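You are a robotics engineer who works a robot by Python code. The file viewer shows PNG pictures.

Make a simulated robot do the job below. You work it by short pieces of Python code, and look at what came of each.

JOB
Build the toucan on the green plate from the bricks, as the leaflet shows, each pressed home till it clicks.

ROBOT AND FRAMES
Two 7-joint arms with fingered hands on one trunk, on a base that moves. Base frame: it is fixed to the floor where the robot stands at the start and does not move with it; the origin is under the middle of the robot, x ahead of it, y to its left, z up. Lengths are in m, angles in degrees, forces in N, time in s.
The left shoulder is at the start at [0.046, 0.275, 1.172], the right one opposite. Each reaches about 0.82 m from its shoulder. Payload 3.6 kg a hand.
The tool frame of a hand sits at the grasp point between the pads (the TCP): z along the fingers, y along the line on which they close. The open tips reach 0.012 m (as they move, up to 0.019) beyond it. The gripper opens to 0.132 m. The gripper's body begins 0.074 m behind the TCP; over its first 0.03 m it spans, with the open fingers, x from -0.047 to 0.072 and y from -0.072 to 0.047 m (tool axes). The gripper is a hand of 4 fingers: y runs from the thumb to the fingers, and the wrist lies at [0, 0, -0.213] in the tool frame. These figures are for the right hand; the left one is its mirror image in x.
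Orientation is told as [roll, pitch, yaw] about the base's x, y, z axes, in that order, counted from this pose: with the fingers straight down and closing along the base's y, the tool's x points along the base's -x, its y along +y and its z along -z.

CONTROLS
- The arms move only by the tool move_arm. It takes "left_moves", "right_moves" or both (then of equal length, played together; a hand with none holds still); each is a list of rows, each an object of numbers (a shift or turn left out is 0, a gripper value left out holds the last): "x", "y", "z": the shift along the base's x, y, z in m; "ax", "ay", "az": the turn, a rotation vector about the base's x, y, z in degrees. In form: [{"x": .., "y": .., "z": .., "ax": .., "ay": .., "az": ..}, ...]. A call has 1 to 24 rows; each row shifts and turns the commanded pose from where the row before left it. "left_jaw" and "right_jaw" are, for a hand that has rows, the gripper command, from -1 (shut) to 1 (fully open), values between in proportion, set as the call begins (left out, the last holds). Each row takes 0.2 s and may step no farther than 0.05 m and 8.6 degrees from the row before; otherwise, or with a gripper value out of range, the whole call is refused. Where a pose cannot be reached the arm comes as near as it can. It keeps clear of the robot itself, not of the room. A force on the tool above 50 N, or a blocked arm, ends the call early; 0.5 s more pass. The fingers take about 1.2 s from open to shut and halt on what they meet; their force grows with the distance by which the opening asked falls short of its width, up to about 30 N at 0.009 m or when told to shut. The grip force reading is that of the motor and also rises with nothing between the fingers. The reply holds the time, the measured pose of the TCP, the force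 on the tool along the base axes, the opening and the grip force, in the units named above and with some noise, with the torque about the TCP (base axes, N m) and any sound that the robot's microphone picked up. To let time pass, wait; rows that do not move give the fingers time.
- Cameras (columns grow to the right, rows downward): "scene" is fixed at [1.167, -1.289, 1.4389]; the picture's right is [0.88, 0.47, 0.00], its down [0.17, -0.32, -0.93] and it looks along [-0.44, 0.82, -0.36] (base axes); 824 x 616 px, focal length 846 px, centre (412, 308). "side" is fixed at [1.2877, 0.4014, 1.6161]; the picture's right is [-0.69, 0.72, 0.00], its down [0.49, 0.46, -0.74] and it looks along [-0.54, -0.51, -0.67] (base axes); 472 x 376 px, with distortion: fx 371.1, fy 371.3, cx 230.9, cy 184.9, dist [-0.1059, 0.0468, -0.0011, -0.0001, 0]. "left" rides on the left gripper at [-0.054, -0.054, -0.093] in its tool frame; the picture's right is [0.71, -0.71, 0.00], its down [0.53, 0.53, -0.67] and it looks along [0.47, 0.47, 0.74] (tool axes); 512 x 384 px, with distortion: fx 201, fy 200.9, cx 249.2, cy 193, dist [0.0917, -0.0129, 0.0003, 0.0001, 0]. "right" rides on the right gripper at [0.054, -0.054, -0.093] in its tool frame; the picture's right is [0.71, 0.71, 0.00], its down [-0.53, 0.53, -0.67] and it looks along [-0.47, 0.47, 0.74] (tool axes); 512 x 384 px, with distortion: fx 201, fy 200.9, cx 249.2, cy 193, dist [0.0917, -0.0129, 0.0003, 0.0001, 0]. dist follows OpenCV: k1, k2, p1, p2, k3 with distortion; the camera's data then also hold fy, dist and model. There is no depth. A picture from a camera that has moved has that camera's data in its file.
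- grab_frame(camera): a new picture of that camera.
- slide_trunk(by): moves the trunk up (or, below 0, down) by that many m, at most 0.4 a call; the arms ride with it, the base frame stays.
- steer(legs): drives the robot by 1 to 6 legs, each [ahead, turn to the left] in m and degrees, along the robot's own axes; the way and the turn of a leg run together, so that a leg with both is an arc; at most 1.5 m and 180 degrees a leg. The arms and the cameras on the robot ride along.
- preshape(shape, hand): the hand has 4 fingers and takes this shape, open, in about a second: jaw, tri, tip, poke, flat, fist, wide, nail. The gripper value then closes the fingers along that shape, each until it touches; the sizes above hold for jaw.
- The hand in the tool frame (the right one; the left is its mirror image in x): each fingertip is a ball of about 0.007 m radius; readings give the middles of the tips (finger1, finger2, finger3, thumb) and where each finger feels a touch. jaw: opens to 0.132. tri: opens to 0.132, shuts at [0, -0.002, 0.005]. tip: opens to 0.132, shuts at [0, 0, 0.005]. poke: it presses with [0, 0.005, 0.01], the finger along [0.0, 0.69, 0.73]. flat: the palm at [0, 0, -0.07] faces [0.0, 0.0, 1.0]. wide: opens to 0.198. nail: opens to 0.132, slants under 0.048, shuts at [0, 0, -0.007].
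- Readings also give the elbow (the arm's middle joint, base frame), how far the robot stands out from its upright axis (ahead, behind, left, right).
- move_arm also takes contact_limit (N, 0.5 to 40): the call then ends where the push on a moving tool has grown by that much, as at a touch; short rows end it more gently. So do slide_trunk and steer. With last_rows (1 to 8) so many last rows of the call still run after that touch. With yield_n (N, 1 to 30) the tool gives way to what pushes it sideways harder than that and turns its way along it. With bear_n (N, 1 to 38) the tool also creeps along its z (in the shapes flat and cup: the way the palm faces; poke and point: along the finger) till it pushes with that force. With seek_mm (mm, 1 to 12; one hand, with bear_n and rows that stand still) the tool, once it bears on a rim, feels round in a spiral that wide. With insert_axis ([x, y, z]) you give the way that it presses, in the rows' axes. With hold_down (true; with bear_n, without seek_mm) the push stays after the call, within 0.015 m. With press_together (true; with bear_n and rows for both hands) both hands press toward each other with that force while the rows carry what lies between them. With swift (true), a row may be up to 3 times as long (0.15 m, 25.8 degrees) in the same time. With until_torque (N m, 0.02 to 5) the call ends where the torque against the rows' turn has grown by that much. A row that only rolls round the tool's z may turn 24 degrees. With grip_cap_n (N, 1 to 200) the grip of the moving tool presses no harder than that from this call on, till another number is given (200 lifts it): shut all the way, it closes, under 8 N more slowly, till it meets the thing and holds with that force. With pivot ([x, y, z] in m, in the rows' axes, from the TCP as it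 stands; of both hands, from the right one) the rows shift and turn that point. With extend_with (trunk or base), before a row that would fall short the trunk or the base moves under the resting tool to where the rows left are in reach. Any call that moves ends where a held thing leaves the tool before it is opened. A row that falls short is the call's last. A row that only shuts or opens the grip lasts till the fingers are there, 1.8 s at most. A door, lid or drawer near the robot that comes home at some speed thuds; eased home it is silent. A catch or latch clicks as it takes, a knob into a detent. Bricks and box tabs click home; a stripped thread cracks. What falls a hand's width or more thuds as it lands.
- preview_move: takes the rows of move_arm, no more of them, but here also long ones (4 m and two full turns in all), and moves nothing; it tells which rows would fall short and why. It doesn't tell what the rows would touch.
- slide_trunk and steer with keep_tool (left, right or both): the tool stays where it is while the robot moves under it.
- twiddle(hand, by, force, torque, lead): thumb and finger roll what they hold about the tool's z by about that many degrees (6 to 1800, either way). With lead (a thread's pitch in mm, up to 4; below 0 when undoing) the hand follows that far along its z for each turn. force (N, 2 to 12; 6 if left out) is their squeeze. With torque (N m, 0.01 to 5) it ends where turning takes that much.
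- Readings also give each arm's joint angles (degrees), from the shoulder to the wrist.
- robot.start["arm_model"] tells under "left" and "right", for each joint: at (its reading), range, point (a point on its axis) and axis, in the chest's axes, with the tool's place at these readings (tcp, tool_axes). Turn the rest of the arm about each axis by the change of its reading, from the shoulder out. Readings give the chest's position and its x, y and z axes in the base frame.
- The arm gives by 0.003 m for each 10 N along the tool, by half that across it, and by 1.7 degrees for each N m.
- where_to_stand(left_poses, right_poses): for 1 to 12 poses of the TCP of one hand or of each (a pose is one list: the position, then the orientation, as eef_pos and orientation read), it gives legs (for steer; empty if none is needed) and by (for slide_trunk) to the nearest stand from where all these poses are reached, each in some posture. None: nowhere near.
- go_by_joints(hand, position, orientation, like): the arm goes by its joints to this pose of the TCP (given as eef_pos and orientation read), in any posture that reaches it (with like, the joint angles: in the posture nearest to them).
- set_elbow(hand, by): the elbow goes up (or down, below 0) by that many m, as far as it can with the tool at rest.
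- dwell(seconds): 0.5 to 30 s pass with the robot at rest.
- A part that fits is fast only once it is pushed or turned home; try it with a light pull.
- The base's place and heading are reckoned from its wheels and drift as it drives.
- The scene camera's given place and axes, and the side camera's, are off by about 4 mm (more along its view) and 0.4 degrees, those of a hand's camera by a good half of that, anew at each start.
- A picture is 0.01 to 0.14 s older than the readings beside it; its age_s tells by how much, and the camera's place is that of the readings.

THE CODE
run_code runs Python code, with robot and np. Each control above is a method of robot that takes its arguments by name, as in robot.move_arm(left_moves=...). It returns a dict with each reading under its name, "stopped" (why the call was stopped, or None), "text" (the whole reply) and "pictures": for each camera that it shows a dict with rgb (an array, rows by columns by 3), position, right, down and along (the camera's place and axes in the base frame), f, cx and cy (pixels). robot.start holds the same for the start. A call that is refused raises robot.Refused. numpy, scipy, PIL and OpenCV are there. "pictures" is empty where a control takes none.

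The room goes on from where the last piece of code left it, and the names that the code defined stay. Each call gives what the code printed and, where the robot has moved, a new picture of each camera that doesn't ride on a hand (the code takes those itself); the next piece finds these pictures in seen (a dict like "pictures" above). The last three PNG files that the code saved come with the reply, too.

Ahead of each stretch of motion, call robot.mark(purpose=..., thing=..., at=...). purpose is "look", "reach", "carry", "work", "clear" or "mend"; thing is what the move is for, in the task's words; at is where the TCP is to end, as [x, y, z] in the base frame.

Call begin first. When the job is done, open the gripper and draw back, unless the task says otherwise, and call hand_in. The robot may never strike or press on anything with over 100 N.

Request:
begin()

```text
The code runs in /workdir/runs/start0.
time: 0.0
left_eef_pos: [0.352, -0.0552, 1.1055]
left_orientation: [-0.1, 0.0, 0.0]
left_ft_force: [0.0, 0.2, 0.1]
left_moment: [0.02, -0.02, 0.01]
left_width: 0.1321
left_grasp_force: 0.0
left_shape: jaw
left_fingertips: [[-0.0729, 0.0002, 0.0046], [-0.0003, 0.0727, 0.0044], [0.0734, 0.0001, 0.0048], [0.0003, -0.0732, 0.0047]]
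left_joint angles: [105.1, 17.8, -59.6, 88.2, -77.1, 102.9, 5.1]
left_elbow: [0.3444, 0.227, 1.2513]
right_eef_pos: [0.3567, -0.4578, 1.0722]
right_orientation: [0.1, -0.1, 0.1]
right_ft_force: [-0.1, 0.3, 0.7]
right_moment: [-0.01, 0.01, -0.01]
right_width: 0.1317
right_grasp_force: 0.0
right_shape: jaw
right_fingertips: [[0.0722, 0.0009, 0.0047], [-0.0001, 0.0717, 0.0056], [-0.0719, 0.0004, 0.0052], [0.0002, -0.0733, 0.0055]]
right_joint angles: [38.6, 95.1, -15.4, 111.7, 104.7, -105.4, -57.2]
right_elbow: [0.1067, -0.5812, 1.2011]
trunk travel left (down, up): [-0.425, 0.251]
robot x, y, heading: [-0.0018, -0.0024, 0.1]
stands out: [0.435, 0.25, 0.345, 0.65]
chest position: [0.0072, -0.0007, 1.1469]
chest axes: [[0.9996, 0.0, -0.0294], [0.0, 1.0, 0.0001], [0.0294, -0.0001, 0.9996]]
at 0 s; pictures: scene, side
```

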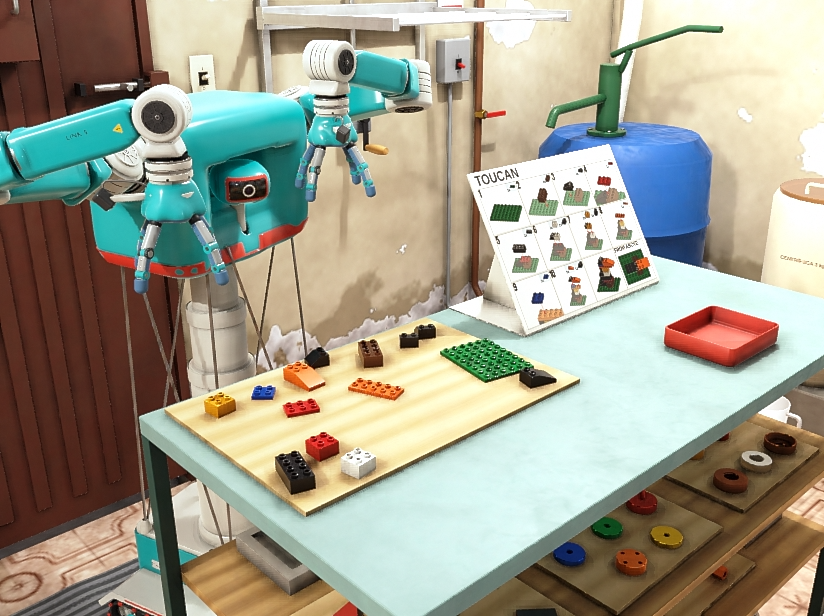

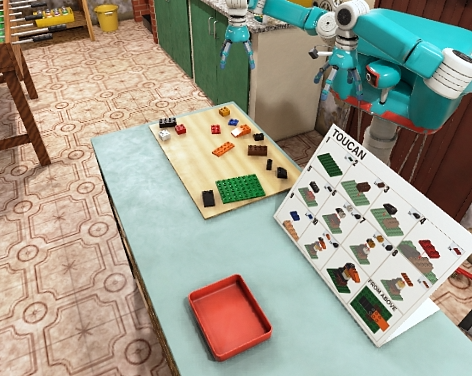

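```python
from PIL import Image
import cv2, json
print(robot.start.keys())
P=robot.start['pictures']
for k,v in P.items():
    print(k,{a:b for a,b in v.items() if a!='rgb'})
def save(img,name,scale=1,box=None):
    im=Image.fromarray(np.asarray(img).astype(np.uint8))
    if box: im=im.crop(box)
    if scale!=1: im=im.resize((int(im.width*scale),int(im.height*scale)),Image.LANCZOS)
    im.save(name)
save(P['scene']['rgb'],'a.png',5,(455,135,675,345))
save(P['side']['rgb'],'b.png',5,(265,115,472,355))
L=robot.grab_frame(camera='left'); R=robot.grab_frame(camera='right')
print(L.keys())
l=L['pictures']['left']; r=R['pictures']['right']
save(np.vstack([l['rgb'],r['rgb']]),'c.png',2)
print({a:b for a,b in l.items() if a!='rgb'})
print(robot.start['arm_model'])
```

```text
dict_keys(['stopped', 'text', 'time', 'left_eef_pos', 'left_orientation', 'left_ft_force', 'left_moment', 'left_width', 'left_grasp_force', 'left_shape', 'left_fingertips', 'left_joint angles', 'left_elbow', 'right_eef_pos', 'right_orientation', 'right_ft_force', 'right_moment', 'right_width', 'right_grasp_force', 'right_shape', 'right_fingertips', 'right_joint angles', 'right_elbow', 'trunk travel left (down, up)', 'robot x, y, heading', 'stands out', 'chest position', 'chest axes', 'pictures', 'arm_model'])
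scene {'position': array([ 1.167 , -1.289 ,  1.4389]), 'right': array([0.884 , 0.4674, 0.    ]), 'down': array([ 0.1694, -0.3204, -0.932 ]), 'along': array([-0.4357,  0.8239, -0.3625]), 'f': 846.2, 'cx': 412.0, 'cy': 308.0, 'age_s': 0.052}
right {'position': array([ 0.301 , -0.5115,  1.1653]), 'right': array([-7.071e-01,  7.071e-01,  1.000e-04]), 'down': array([0.5258, 0.5257, 0.6687]), 'along': array([ 0.4729,  0.4729, -0.7435]), 'f': 201.0, 'cx': 249.2, 'cy': 193.0, 'fy': 200.9, 'dist': array([ 0.0917, -0.0129,  0.0003,  0.0001,  0.    ]), 'model': 'radial', 'age_s': 0.035}
left {'position': array([ 0.4042, -0.1085,  1.1992]), 'right': array([-0.7078, -0.7064,  0.0018]), 'down': array([-0.5252,  0.528 ,  0.6673]), 'along': array([-0.4723,  0.4713, -0.7449]), 'f': 201.0, 'cx': 249.2, 'cy': 193.0, 'fy': 200.9, 'dist': array([ 0.0917, -0.0129,  0.0003,  0.0001,  0.    ]), 'model': 'radial', 'age_s': 0.026}
side {'position': array([1.2877, 0.4014, 1.6161]), 'right': array([-0.6894,  0.7243,  0.    ]), 'down': array([ 0.486 ,  0.4626, -0.7415]), 'along': array([-0.5371, -0.5112, -0.6709]), 'f': 371.1, 'cx': 230.9, 'cy': 184.9, 'fy': 371.3, 'dist': array([-1.059e-01,  4.680e-02, -1.100e-03, -1.000e-04,  0.000e+00]), 'model': 'radial', 'age_s': 0.071}
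dict_keys(['stopped', 'text', 'taken', 'pictures'])
{'position': array([ 0.4042, -0.1085,  1.1992]), 'right': array([-0.7078, -0.7064,  0.0018]), 'down': array([-0.5252,  0.528 ,  0.6673]), 'along': array([-0.4723,  0.4713, -0.7449]), 'f': 201.0, 'cx': 249.2, 'cy': 193.0, 'fy': 200.9, 'dist': array([ 0.0917, -0.0129,  0.0003,  0.0001,  0.    ]), 'model': 'radial', 'age_s': 0.026}
{'left': {'at': [105.15, 17.79, -59.64, 88.19, -77.08, 102.93, 5.09], 'range': [[-66.0, 170.0], [-23.0, 147.0], [-147.0, 147.0], [2.0, 144.0], [-164.0, 164.0], [-115.0, 115.0], [-172.0, 172.0]], 'point': [[0.0191, 0.2147, 0.0015], [0.0385, 0.2752, 0.0257], [0.1288, 0.2689, 0.0494], [0.3359, 0.226, 0.111], [0.3556, 0.1354, 0.1386], [0.3374, -0.0547, 0.1819], [0.339, -0.0547, 0.1269]], 'axis': [[0.0002, -0.9554, -0.2955], [-0.262, -0.2852, 0.922], [-0.965, 0.0672, -0.2534], [0.2313, -0.2372, -0.9435], [0.093, 0.9708, -0.2212], [0.9956, -0.0887, 0.0293], [-0.0294, 0.0001, 0.9996]], 'slides': [False, False, False, False, False, False, False], 'tcp': [0.3437, -0.0547, -0.0309], 'tool_axes': [[-0.9996, 0.0, -0.0294], [0.0, 1.0, -0.0001], [0.0294, -0.0001, -0.9996]]}, 'right': {'at': [38.61, 95.13, -15.43, 111.75, 104.71, -105.43, -57.23], 'range': [[-66.0, 170.0], [-23.0, 147.0], [-147.0, 147.0], [2.0, 144.0], [-164.0, 164.0], [-115.0, 115.0], [-172.0, 172.0]], 'point': [[0.0191, -0.2145, 0.0015], [0.0316, -0.2812, 0.0057], [0.0438, -0.3732, 0.0182], [0.0989, -0.5828, 0.0579], [0.1862, -0.5594, 0.0921], [0.3433, -0.457, 0.1488], [0.3449, -0.4571, 0.0938]], 'axis': [[-0.0002, -0.9553, 0.2956], [-0.781, -0.1844, -0.5967], [0.1302, -0.9825, 0.1333], [-0.3811, 0.0745, 0.9215], [0.802, 0.5226, 0.2894], [0.5418, -0.8404, 0.0164], [0.0293, -0.0006, -0.9996]], 'slides': [False, False, False, False, False, False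, False], 'tcp': [0.3495, -0.4572, -0.064], 'tool_axes': [[-0.9996, -0.001, -0.0293], [-0.0009, 1.0, -0.0006], [0.0293, -0.0006, -0.9996]]}}
at 0 s; pictures: a.png, b.png, c.png
```

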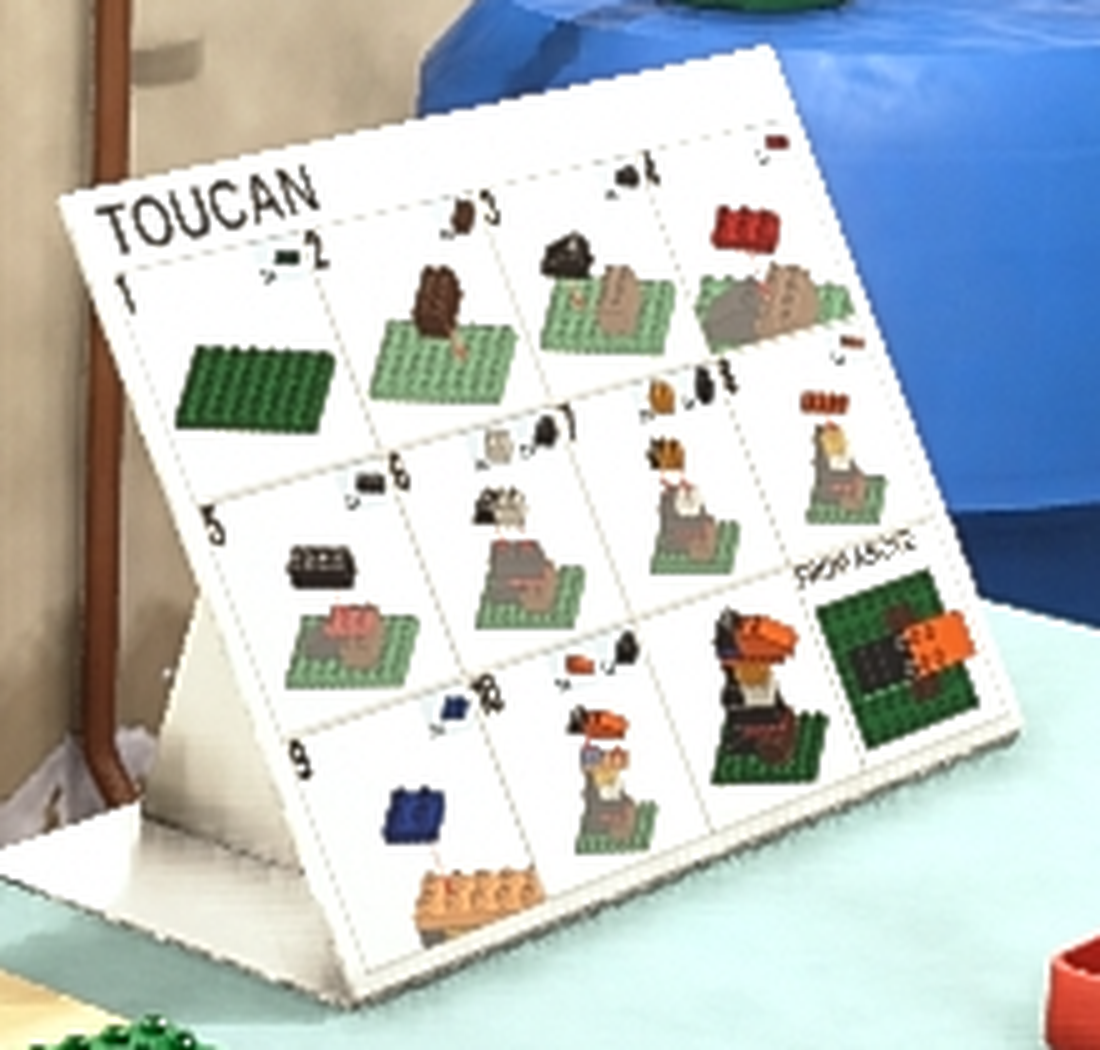

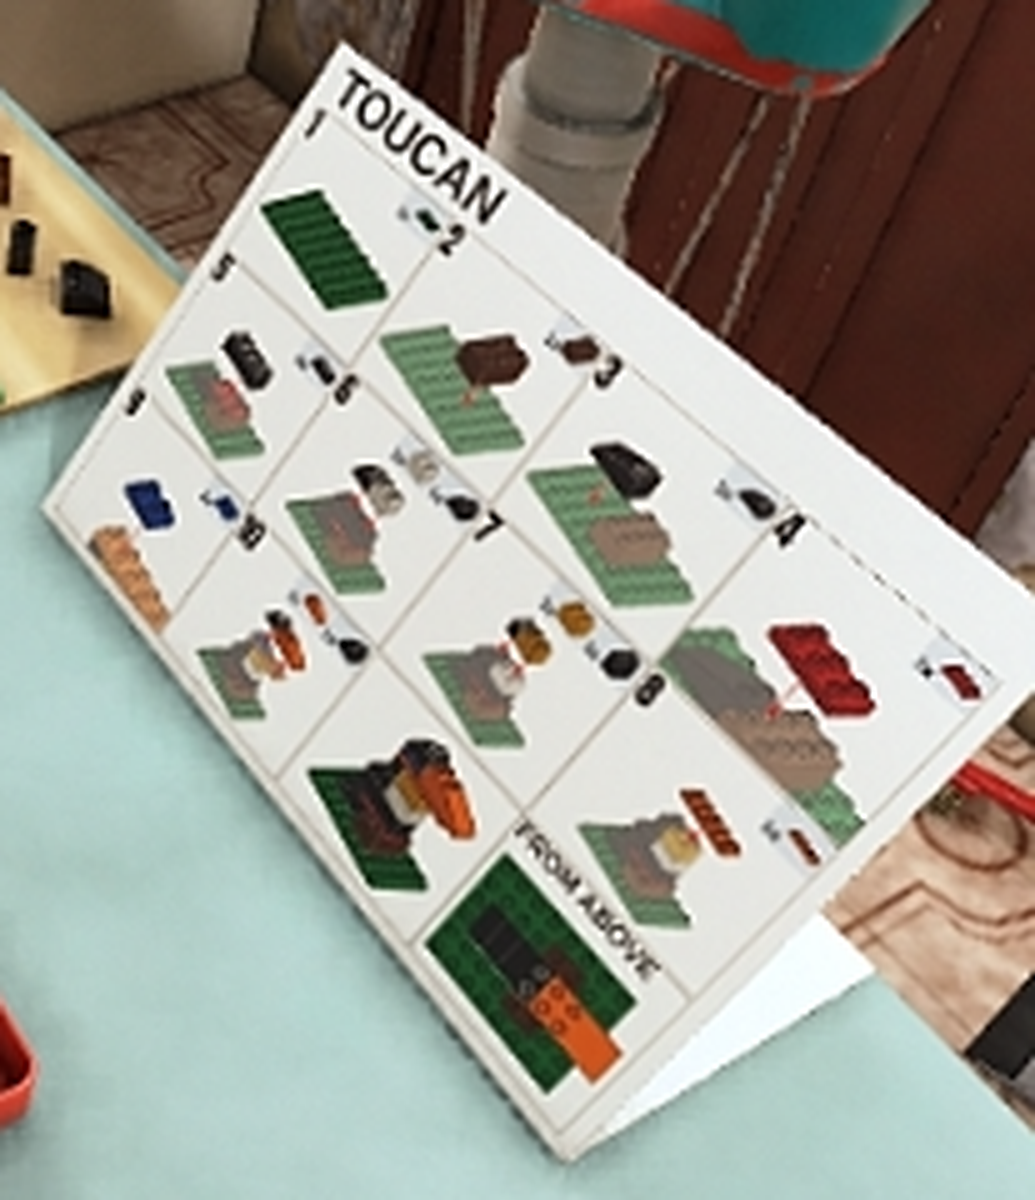

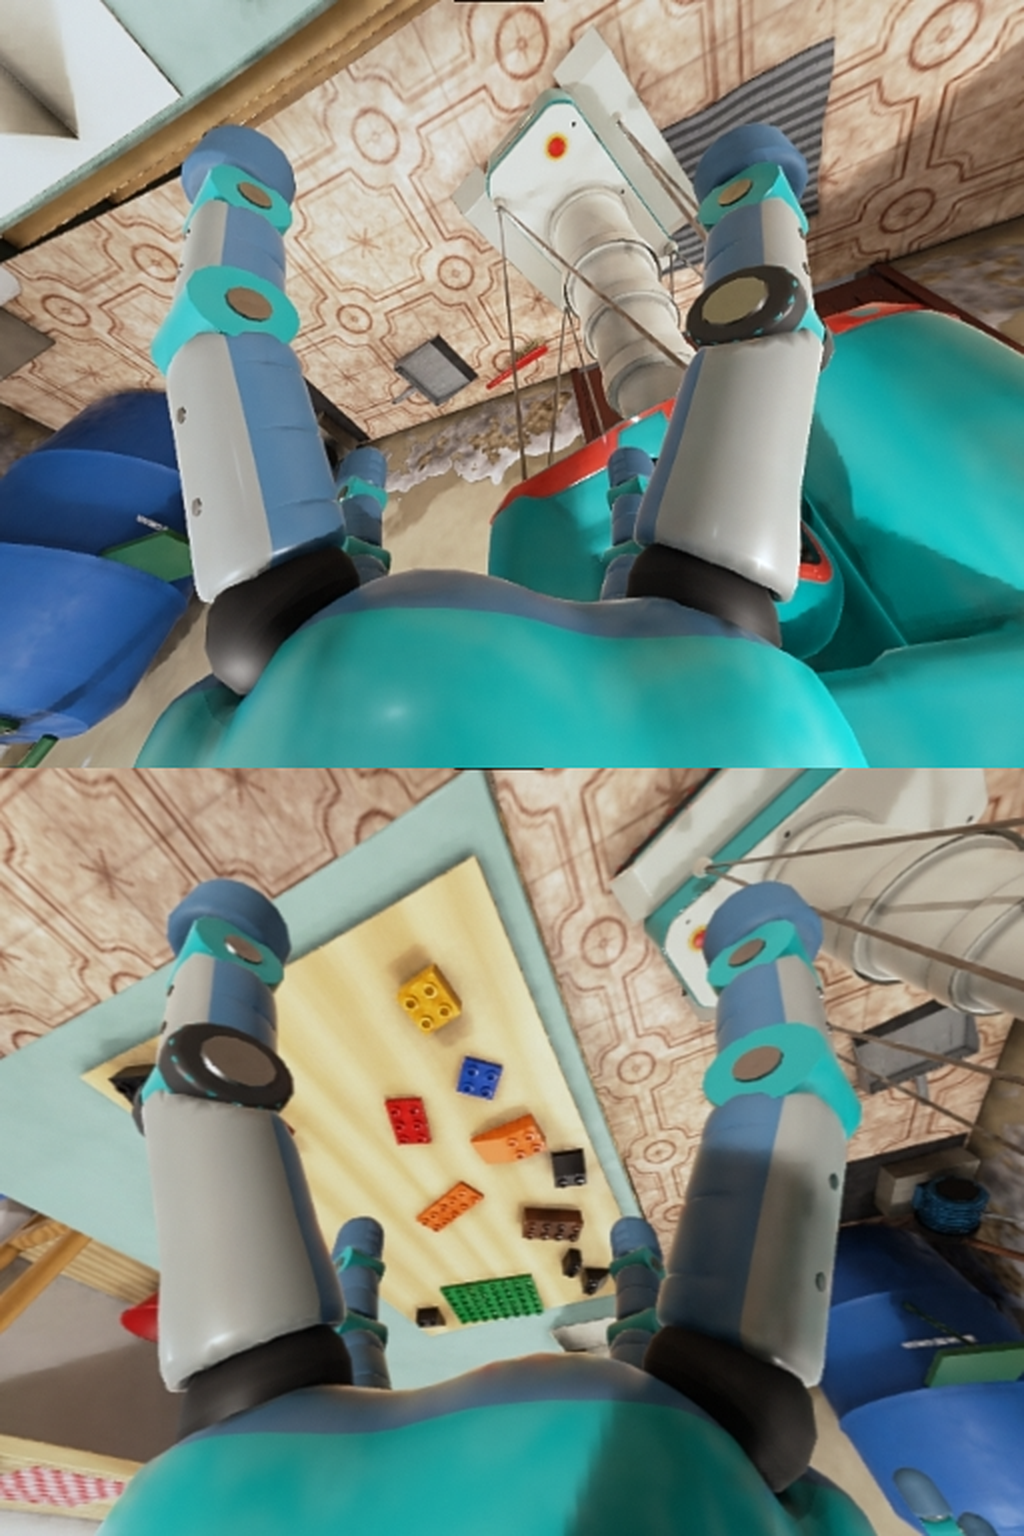

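```python
def grab(cam,n=1):
    fr=[robot.grab_frame(camera=cam)['pictures'][cam] for i in range(n)]
    d=dict(fr[-1]); d['rgb']=np.mean([f['rgb'].astype(np.float32) for f in fr],0); d['all']=[f['rgb'] for f in fr]
    return d
import time
t=time.time()
S0=grab('scene',16); D0=grab('side',16); R0=grab('right',8)
print(time.time()-t)
print(np.std(np.array(S0['all']).astype(float),0).mean(), np.std(np.array(D0['all']).astype(float),0).mean())
save(S0['rgb'],'a.png',3,(150,300,600,530))
save(D0['rgb'],'b.png',6,(140,95,310,230))
save(R0['rgb'],'c.png',6,(130,80,330,300))
print(robot.grab_frame(camera='scene')['text'])
```

```text
26.365914583206177
0.741474271963253 0.7377950712838619
taken
at 0 s; pictures: a.png, b.png, c.png
```

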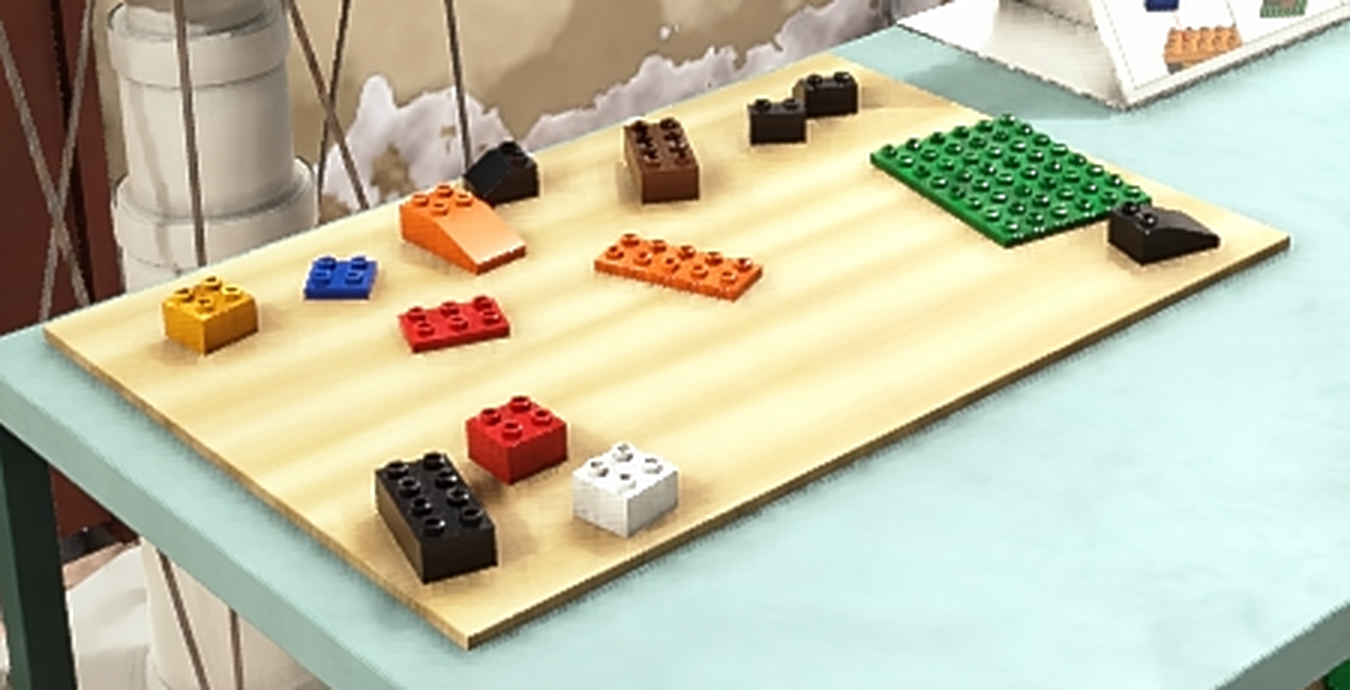

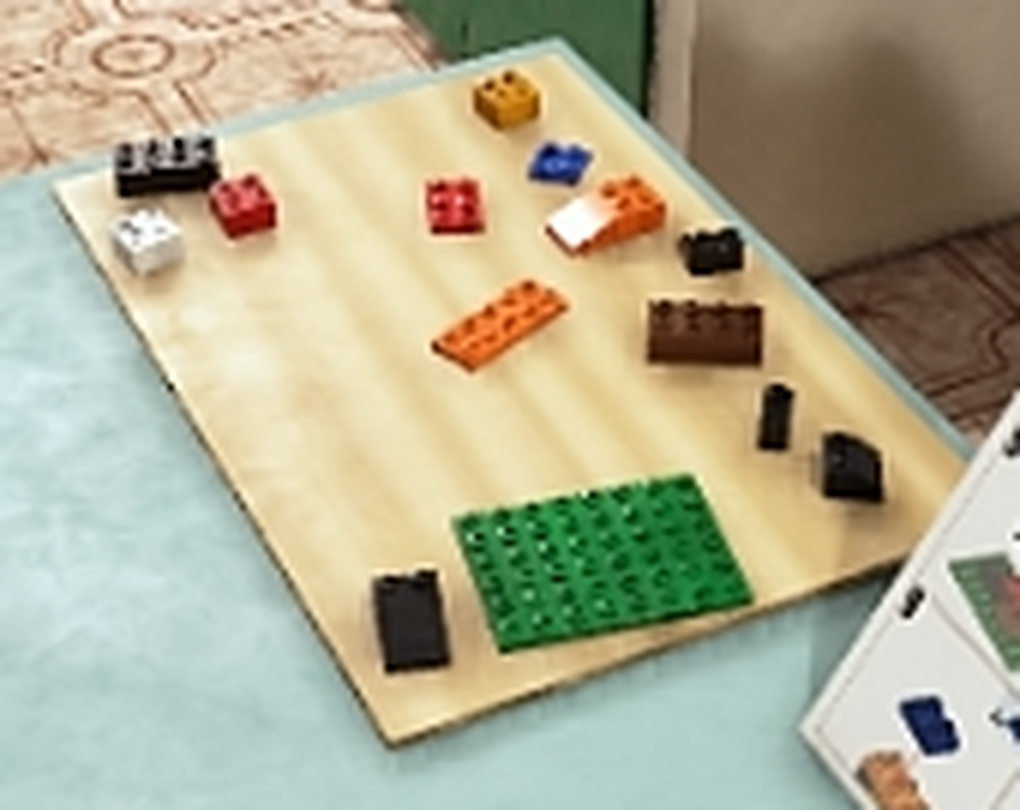

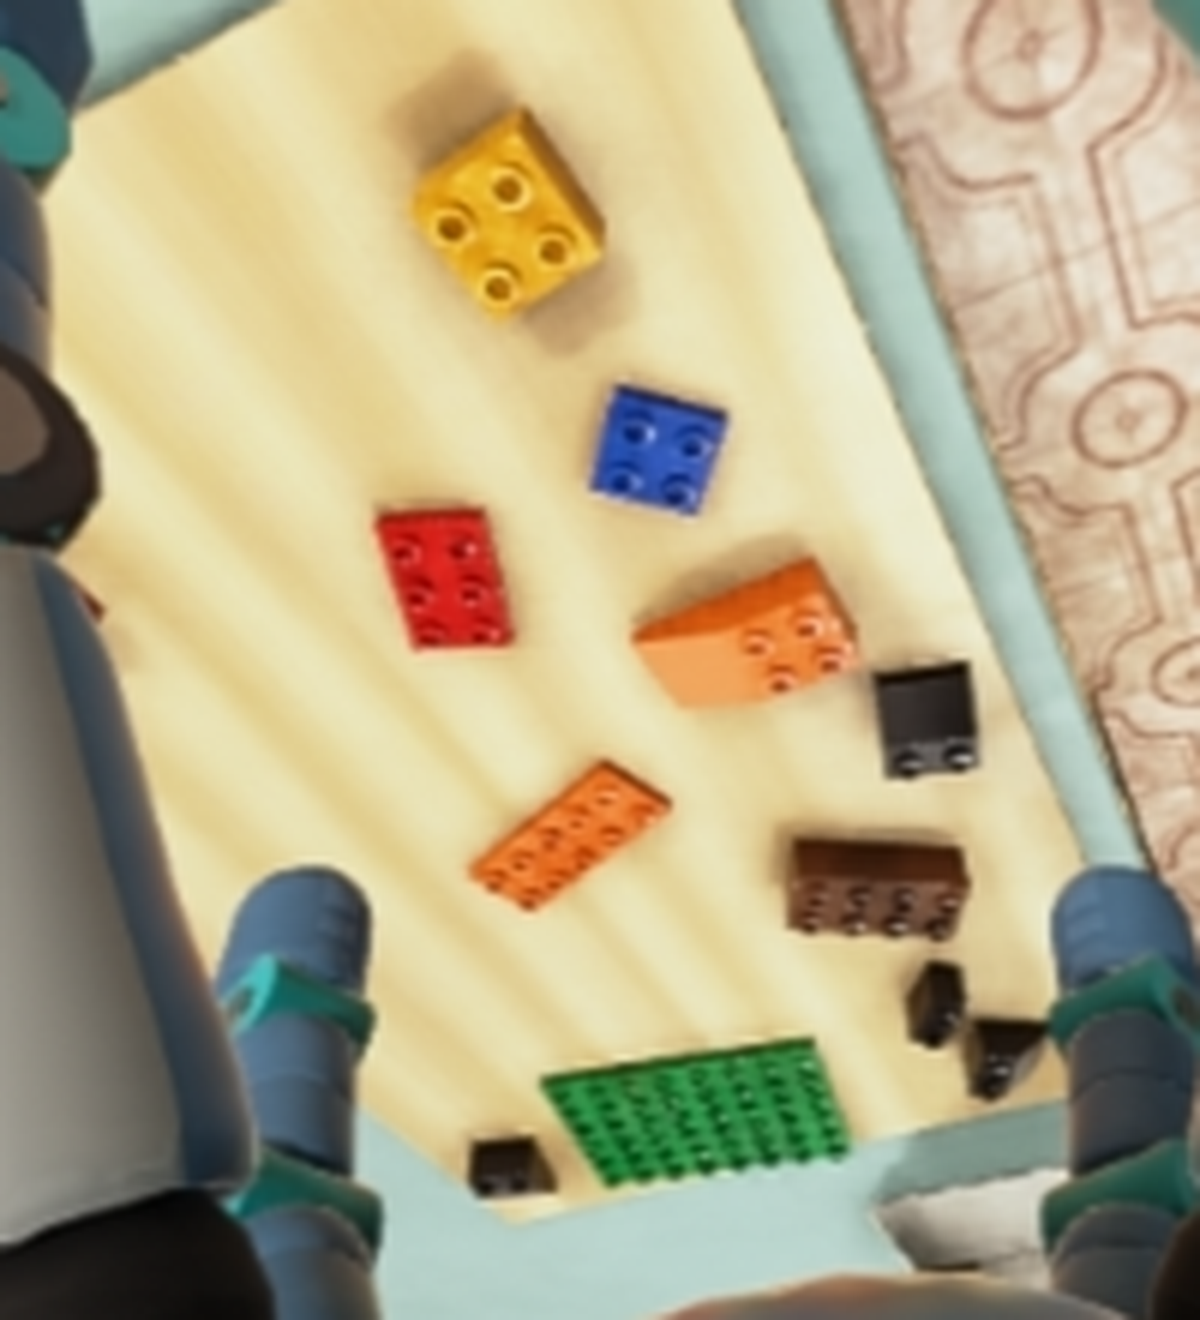

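```python
def Kd(c):
    K=np.array([[c['f'],0,c['cx']],[0,c.get('fy',c['f']),c['cy']],[0,0,1.]])
    return K,np.array(c.get('dist',np.zeros(5)),float)
def Rc(c):
    R=np.array([c['right'],c['down'],c['along']],float)
    u,s,vt=np.linalg.svd(R); return u@vt
def proj(c,X):
    X=np.atleast_2d(np.array(X,float)); K,d=Kd(c)
    Y=(X-c['position'])@Rc(c).T
    x=Y[:,0]/Y[:,2]; y=Y[:,1]/Y[:,2]; r2=x*x+y*y
    k=1+d[0]*r2+d[1]*r2**2+d[4]*r2**3
    xd=x*k+2*d[2]*x*y+d[3]*(r2+2*x*x); yd=y*k+d[2]*(r2+2*y*y)+2*d[3]*x*y
    return np.c_[K[0,0]*xd+K[0,2],K[1,1]*yd+K[1,2]]
def ray(c,uv):
    K,d=Kd(c)
    p=cv2.undistortPointsIter(np.array(uv,float).reshape(-1,1,2),K,d,None,None,(cv2.TERM_CRITERIA_COUNT|cv2.TERM_CRITERIA_EPS,100,1e-10)).reshape(-1,2)
    v=np.c_[p,np.ones(len(p))]@Rc(c); return v/np.linalg.norm(v,axis=1)[:,None]
def onz(c,uv,z):
    v=ray(c,uv); t=(z-c['position'][2])/v[:,2]; return c['position']+v*t[:,None]
def tri(obs):
    A=np.zeros((3,3));b=np.zeros(3)
    for c,uv in obs:
        v=ray(c,uv)[0]; M=np.eye(3)-np.outer(v,v); A+=M; b+=M@c['position']
    X=np.linalg.solve(A,b)
    return X,[np.round(proj(c,X)[0]-np.array(uv),1) for c,uv in obs]
def z2p(u,v,s,box): return (box[0]+u/s-0.5, box[1]+v/s-0.5)
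np.set_printoptions(precision=4,suppress=True,linewidth=160)
bs=(150,300);bd=(140,95);br=(130,80)
pts={'board near-right(-x,-y)':((45,330),(557,52),None),'board(+x,-y)':((470,638),(52,186),None),'board(+x,+y)':((1290,238),(393,742),(515,1222)),
'plate a':((871,155),(693,476),(812,1040)),'plate b':((1005,238),(452,520),(543,1078)),
'orange plate':((742,292),(433,345),(472,872))}
for k,(a,b,c) in pts.items():
    o=[(S0,z2p(*a,3,bs)),(D0,z2p(*b,6,bd))]
    print(k,tri(o))
    if c: print('   ',tri(o+[(R0,z2p(*c,6,br))]))
ls=[(60,197),(770,45),(1025,728),(355,1000)]
ld=[(343,42),None,(567,1158),(43,512)]
LC=[]
for a,b in zip(ls,ld):
    if b:
        X,e=tri([(S0,z2p(*a,5,(455,135))),(D0,z2p(*b,5,(265,115)))]); print(X,e); LC.append(X)
TL,BR,BL=LC; TR=TL+BR-BL
print(TR,np.linalg.norm(BR-BL),np.linalg.norm(TL-BL))
def rect(c,O,ex,ey,W,H,interp=cv2.INTER_CUBIC):
    g=np.mgrid[0:H,0:W]; X=O+np.outer((g[1].ravel()+.5)/W,ex)+np.outer((g[0].ravel()+.5)/H,ey)
    uv=proj(c,X).reshape(H,W,2).astype(np.float32)
    return np.clip(cv2.remap(np.asarray(c['rgb'],np.float32),uv[...,0],uv[...,1],interp),0,255)
save(rect(S0,TL,BR-BL,BL-TL,1500,1100,cv2.INTER_LANCZOS4),'a.png')
save(rect(D0,TL,BR-BL,BL-TL,1500,1100,cv2.INTER_LANCZOS4),'b.png')
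```

```text
board near-right(-x,-y) (array([ 0.3397, -0.4966,  0.8649]), [array([-2.6, -3.9]), array([-0.7,  1.6])])
board(+x,-y) (array([ 0.667 , -0.6132,  0.8653]), [array([-2.8, -3.1]), array([-0.7,  1.1])])
board(+x,+y) (array([ 0.8405, -0.1263,  0.8658]), [array([-2.6, -2.1]), array([-1.1,  1.5])])
    (array([ 0.8412, -0.1254,  0.8675]), [array([-1.9, -3.2]), array([-1.1,  1.3]), array([-0. , -0.7])])
plate a (array([ 0.61  , -0.1444,  0.8718]), [array([-1.9, -2.2]), array([-0.8,  1.3])])
    (array([ 0.6098, -0.1443,  0.8717]), [array([-2. , -2.1]), array([-0.7,  1.4]), array([-0.1,  0.1])])
plate b (array([ 0.7185, -0.2097,  0.8731]), [array([-1.6, -1.6]), array([-0.6,  1. ])])
    (array([ 0.7178, -0.2092,  0.8724]), [array([-1.9, -1.4]), array([-0.3,  1.1]), array([-0.3,  0.2])])
orange plate (array([ 0.6256, -0.3201,  0.8721]), [array([-2.4, -2.8]), array([-0.8,  1.4])])
    (array([ 0.6249, -0.3205,  0.8712]), [array([-2.9, -2.2]), array([-0.7,  1.5]), array([-0.1,  0.5])])
[0.5628 0.054  1.1234] [array([-1.1, -2. ]), array([-0.6,  1.5])]
[0.8452 0.3968 0.866 ] [array([-2.2, -1.7]), array([-1.5,  2.2])]
[0.7043 0.0043 0.8631] [array([-1.4, -1.4]), array([-0.7,  1. ])]
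[0.7036 0.4464 1.1262] 0.41694096289666804 0.30036198670247927
at 0 s; pictures: a.png, b.png
```

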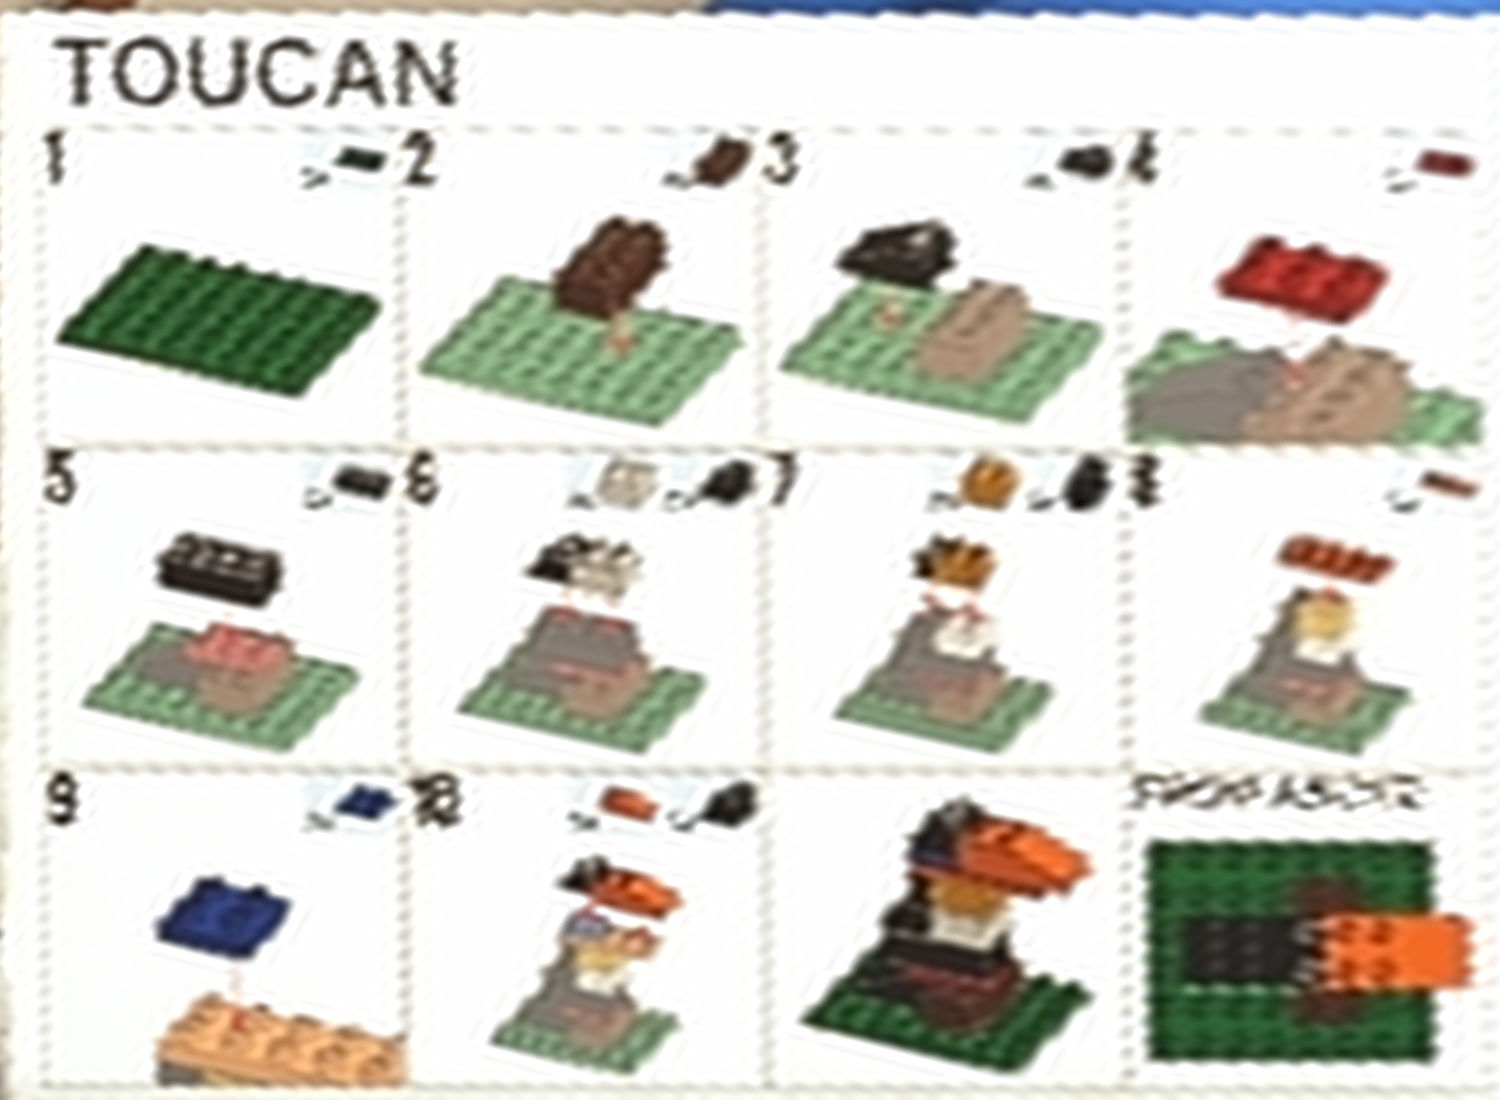

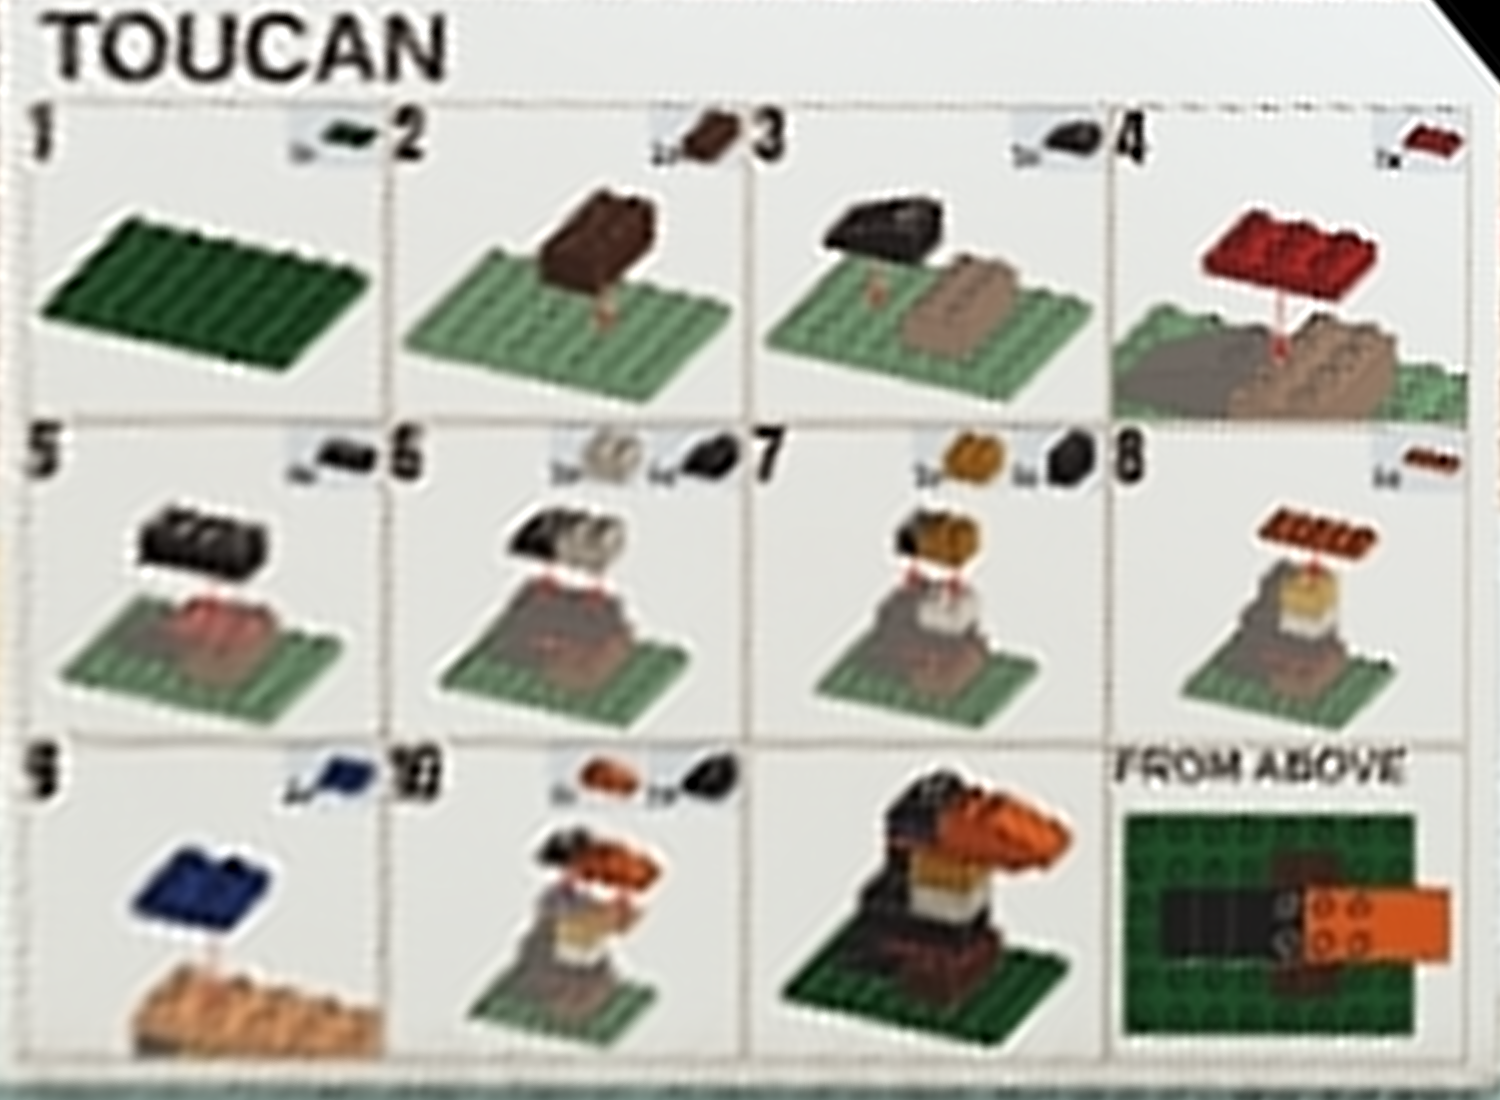

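```python
from scipy.optimize import least_squares
LD=rect(D0,TL,BR-BL,BL-TL,1500,1100,cv2.INTER_LANCZOS4)
PIT=0.016; HB=0.0192; HP=0.0064
# name:(col0,row0,ncol,nrow,z0(plates above plate bottom),h plates, slope(flat cols, dir))
MODEL={'plate':(0,0,8,6,0,1,None),'brown':(4,1,2,4,1,3,None),'slope3':(1,2,3,2,1,3,(1,-1)),'redp':(3,2,3,2,4,1,None),
'black24':(2,2,4,2,5,3,None),'slopeA':(2,2,2,2,8,3,(1,-1)),'white':(4,2,2,2,8,3,None),'black12':(3,2,1,2,11,3,None),'yellow':(4,2,2,2,11,3,None),
'orangep':(3,2,5,2,14,1,None),'blue':(3,2,2,2,15,1,None),'beak':(5,2,4,2,15,3,(2,1)),'slopeB':(3,2,2,2,16,3,(1,-1))}
def wire(m,dz=0):
    c,r,nc,nr,z,h,s=m; z0=z*.4+dz; z1=z0+h*.4
    if s is None: prof=[(c,z0),(c+nc,z0),(c+nc,z1),(c,z1)]
    elif s[1]<0: prof=[(c,z0),(c+nc,z0),(c+nc,z1),(c+nc-s[0],z1),(c,z0+.2)]
    else: prof=[(c,z0),(c+nc,z0),(c+nc,z0+.2),(c+s[0],z1),(c,z1)]
    E=[]
    for i,p in enumerate(prof):
        q=prof[(i+1)%len(prof)]
        E.append([(p[0],r,p[1]),(q[0],r,q[1])])
        if p[1]>z0 and q[1]>z0: E.append([(p[0],r+nr,p[1]),(q[0],r+nr,q[1])])
        if p[1]>z0 or p[0]==c+nc: E.append([(p[0],r,p[1]),(p[0],r+nr,p[1])])
    return np.array(E,float)
def pp(p,X):
    az,el,s,u,v=p
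    rx=np.array([np.cos(az),np.sin(az),0]); up=np.array([-np.sin(az)*np.sin(el),np.cos(az)*np.sin(el),np.cos(el)])
    return np.stack([u+s*X@rx,v-s*X@up],-1)
panels={'2':([(403,338),(645,400),(733,308),(497,250)],['brown'],[]),
'3':([(765,338),(1008,400),(1093,308),None],['slope3'],['brown']),
'5':([(62,672),(272,725),(345,643),None],['black24'],['brown','slope3','redp']),
'6':([(440,680),(625,728),(690,655),None],['slopeA','white'],['brown','slope3','redp','black24']),
'7':([(815,686),(980,728),(1040,663),None],['black12','yellow'],['brown','slope3','redp','black24','slopeA','white']),
'8':([(1182,688),(1342,729),(1397,667),None],['orangep'],['brown','slope3','redp','black24','slopeA','white','black12','yellow']),
'10':([(468,1012),(610,1047),(660,992),None],['beak','slopeB'],['brown','slope3','redp','black24','slopeA','white','black12','yellow','orangep','blue']),
'F':([(782,992),(995,1046),(1072,962),None],[],list(MODEL)[1:])}
CX=np.array([(0,0,.2),(8,0,.2),(8,6,.2),(0,6,.2)])
tiles=[]
for k,(cs,new,old) in panels.items():
    idx=[i for i,c in enumerate(cs) if c]; uv=np.array([cs[i] for i in idx],float)
    f=least_squares(lambda p:(pp(p,CX[idx])-uv).ravel(),[.4,.6,30,*uv[0]]); p=f.x
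    print(k,np.degrees(p[:2]),p[2],np.abs(f.fun).max())
    x0=int(np.clip((uv[0,0]-20)//362*362+22,0,1100)); y0=int((uv[0,1]-105)//318*318+105)
    im=cv2.resize(LD[y0:y0+318,x0:x0+362].astype(np.uint8),None,fx=2,fy=2,interpolation=cv2.INTER_CUBIC)
    for n in ['plate']+old+new:
        for e in wire(MODEL[n],3.1 if n in new else 0):
            q=((pp(p,e)-[x0,y0])*2).astype(int); cv2.line(im,tuple(q[0]),tuple(q[1]),(255,0,255) if n in new else (0,220,255),1,cv2.LINE_AA)
    tiles.append(im)
save(np.vstack([np.hstack(tiles[0:2]),np.hstack(tiles[2:4])]),'a.png')
save(np.vstack([np.hstack(tiles[4:6]),np.hstack(tiles[6:8])]),'b.png')
```

```text
2 [26.8247 30.0054] 33.49405990846386 1.71538654451831
3 [25.8631 30.7646] 33.487299479258915 1.6423337504366486
5 [25.3506 31.6196] 28.917724129064123 0.7820986338751936
6 [25.6672 32.0405] 25.522310032446427 0.7958511722770254
7 [25.8611 31.6824] 22.921506405657745 0.006711823683076545
8 [25.4757 31.543 ] 21.980257896195322 1.0497203062781182
10 [25.324  31.1811] 19.605365490543146 0.19414659695712544
F [25.7374 31.7252] 29.55638822012273 0.005202885934522783
at 0 s; pictures: a.png, b.png
```

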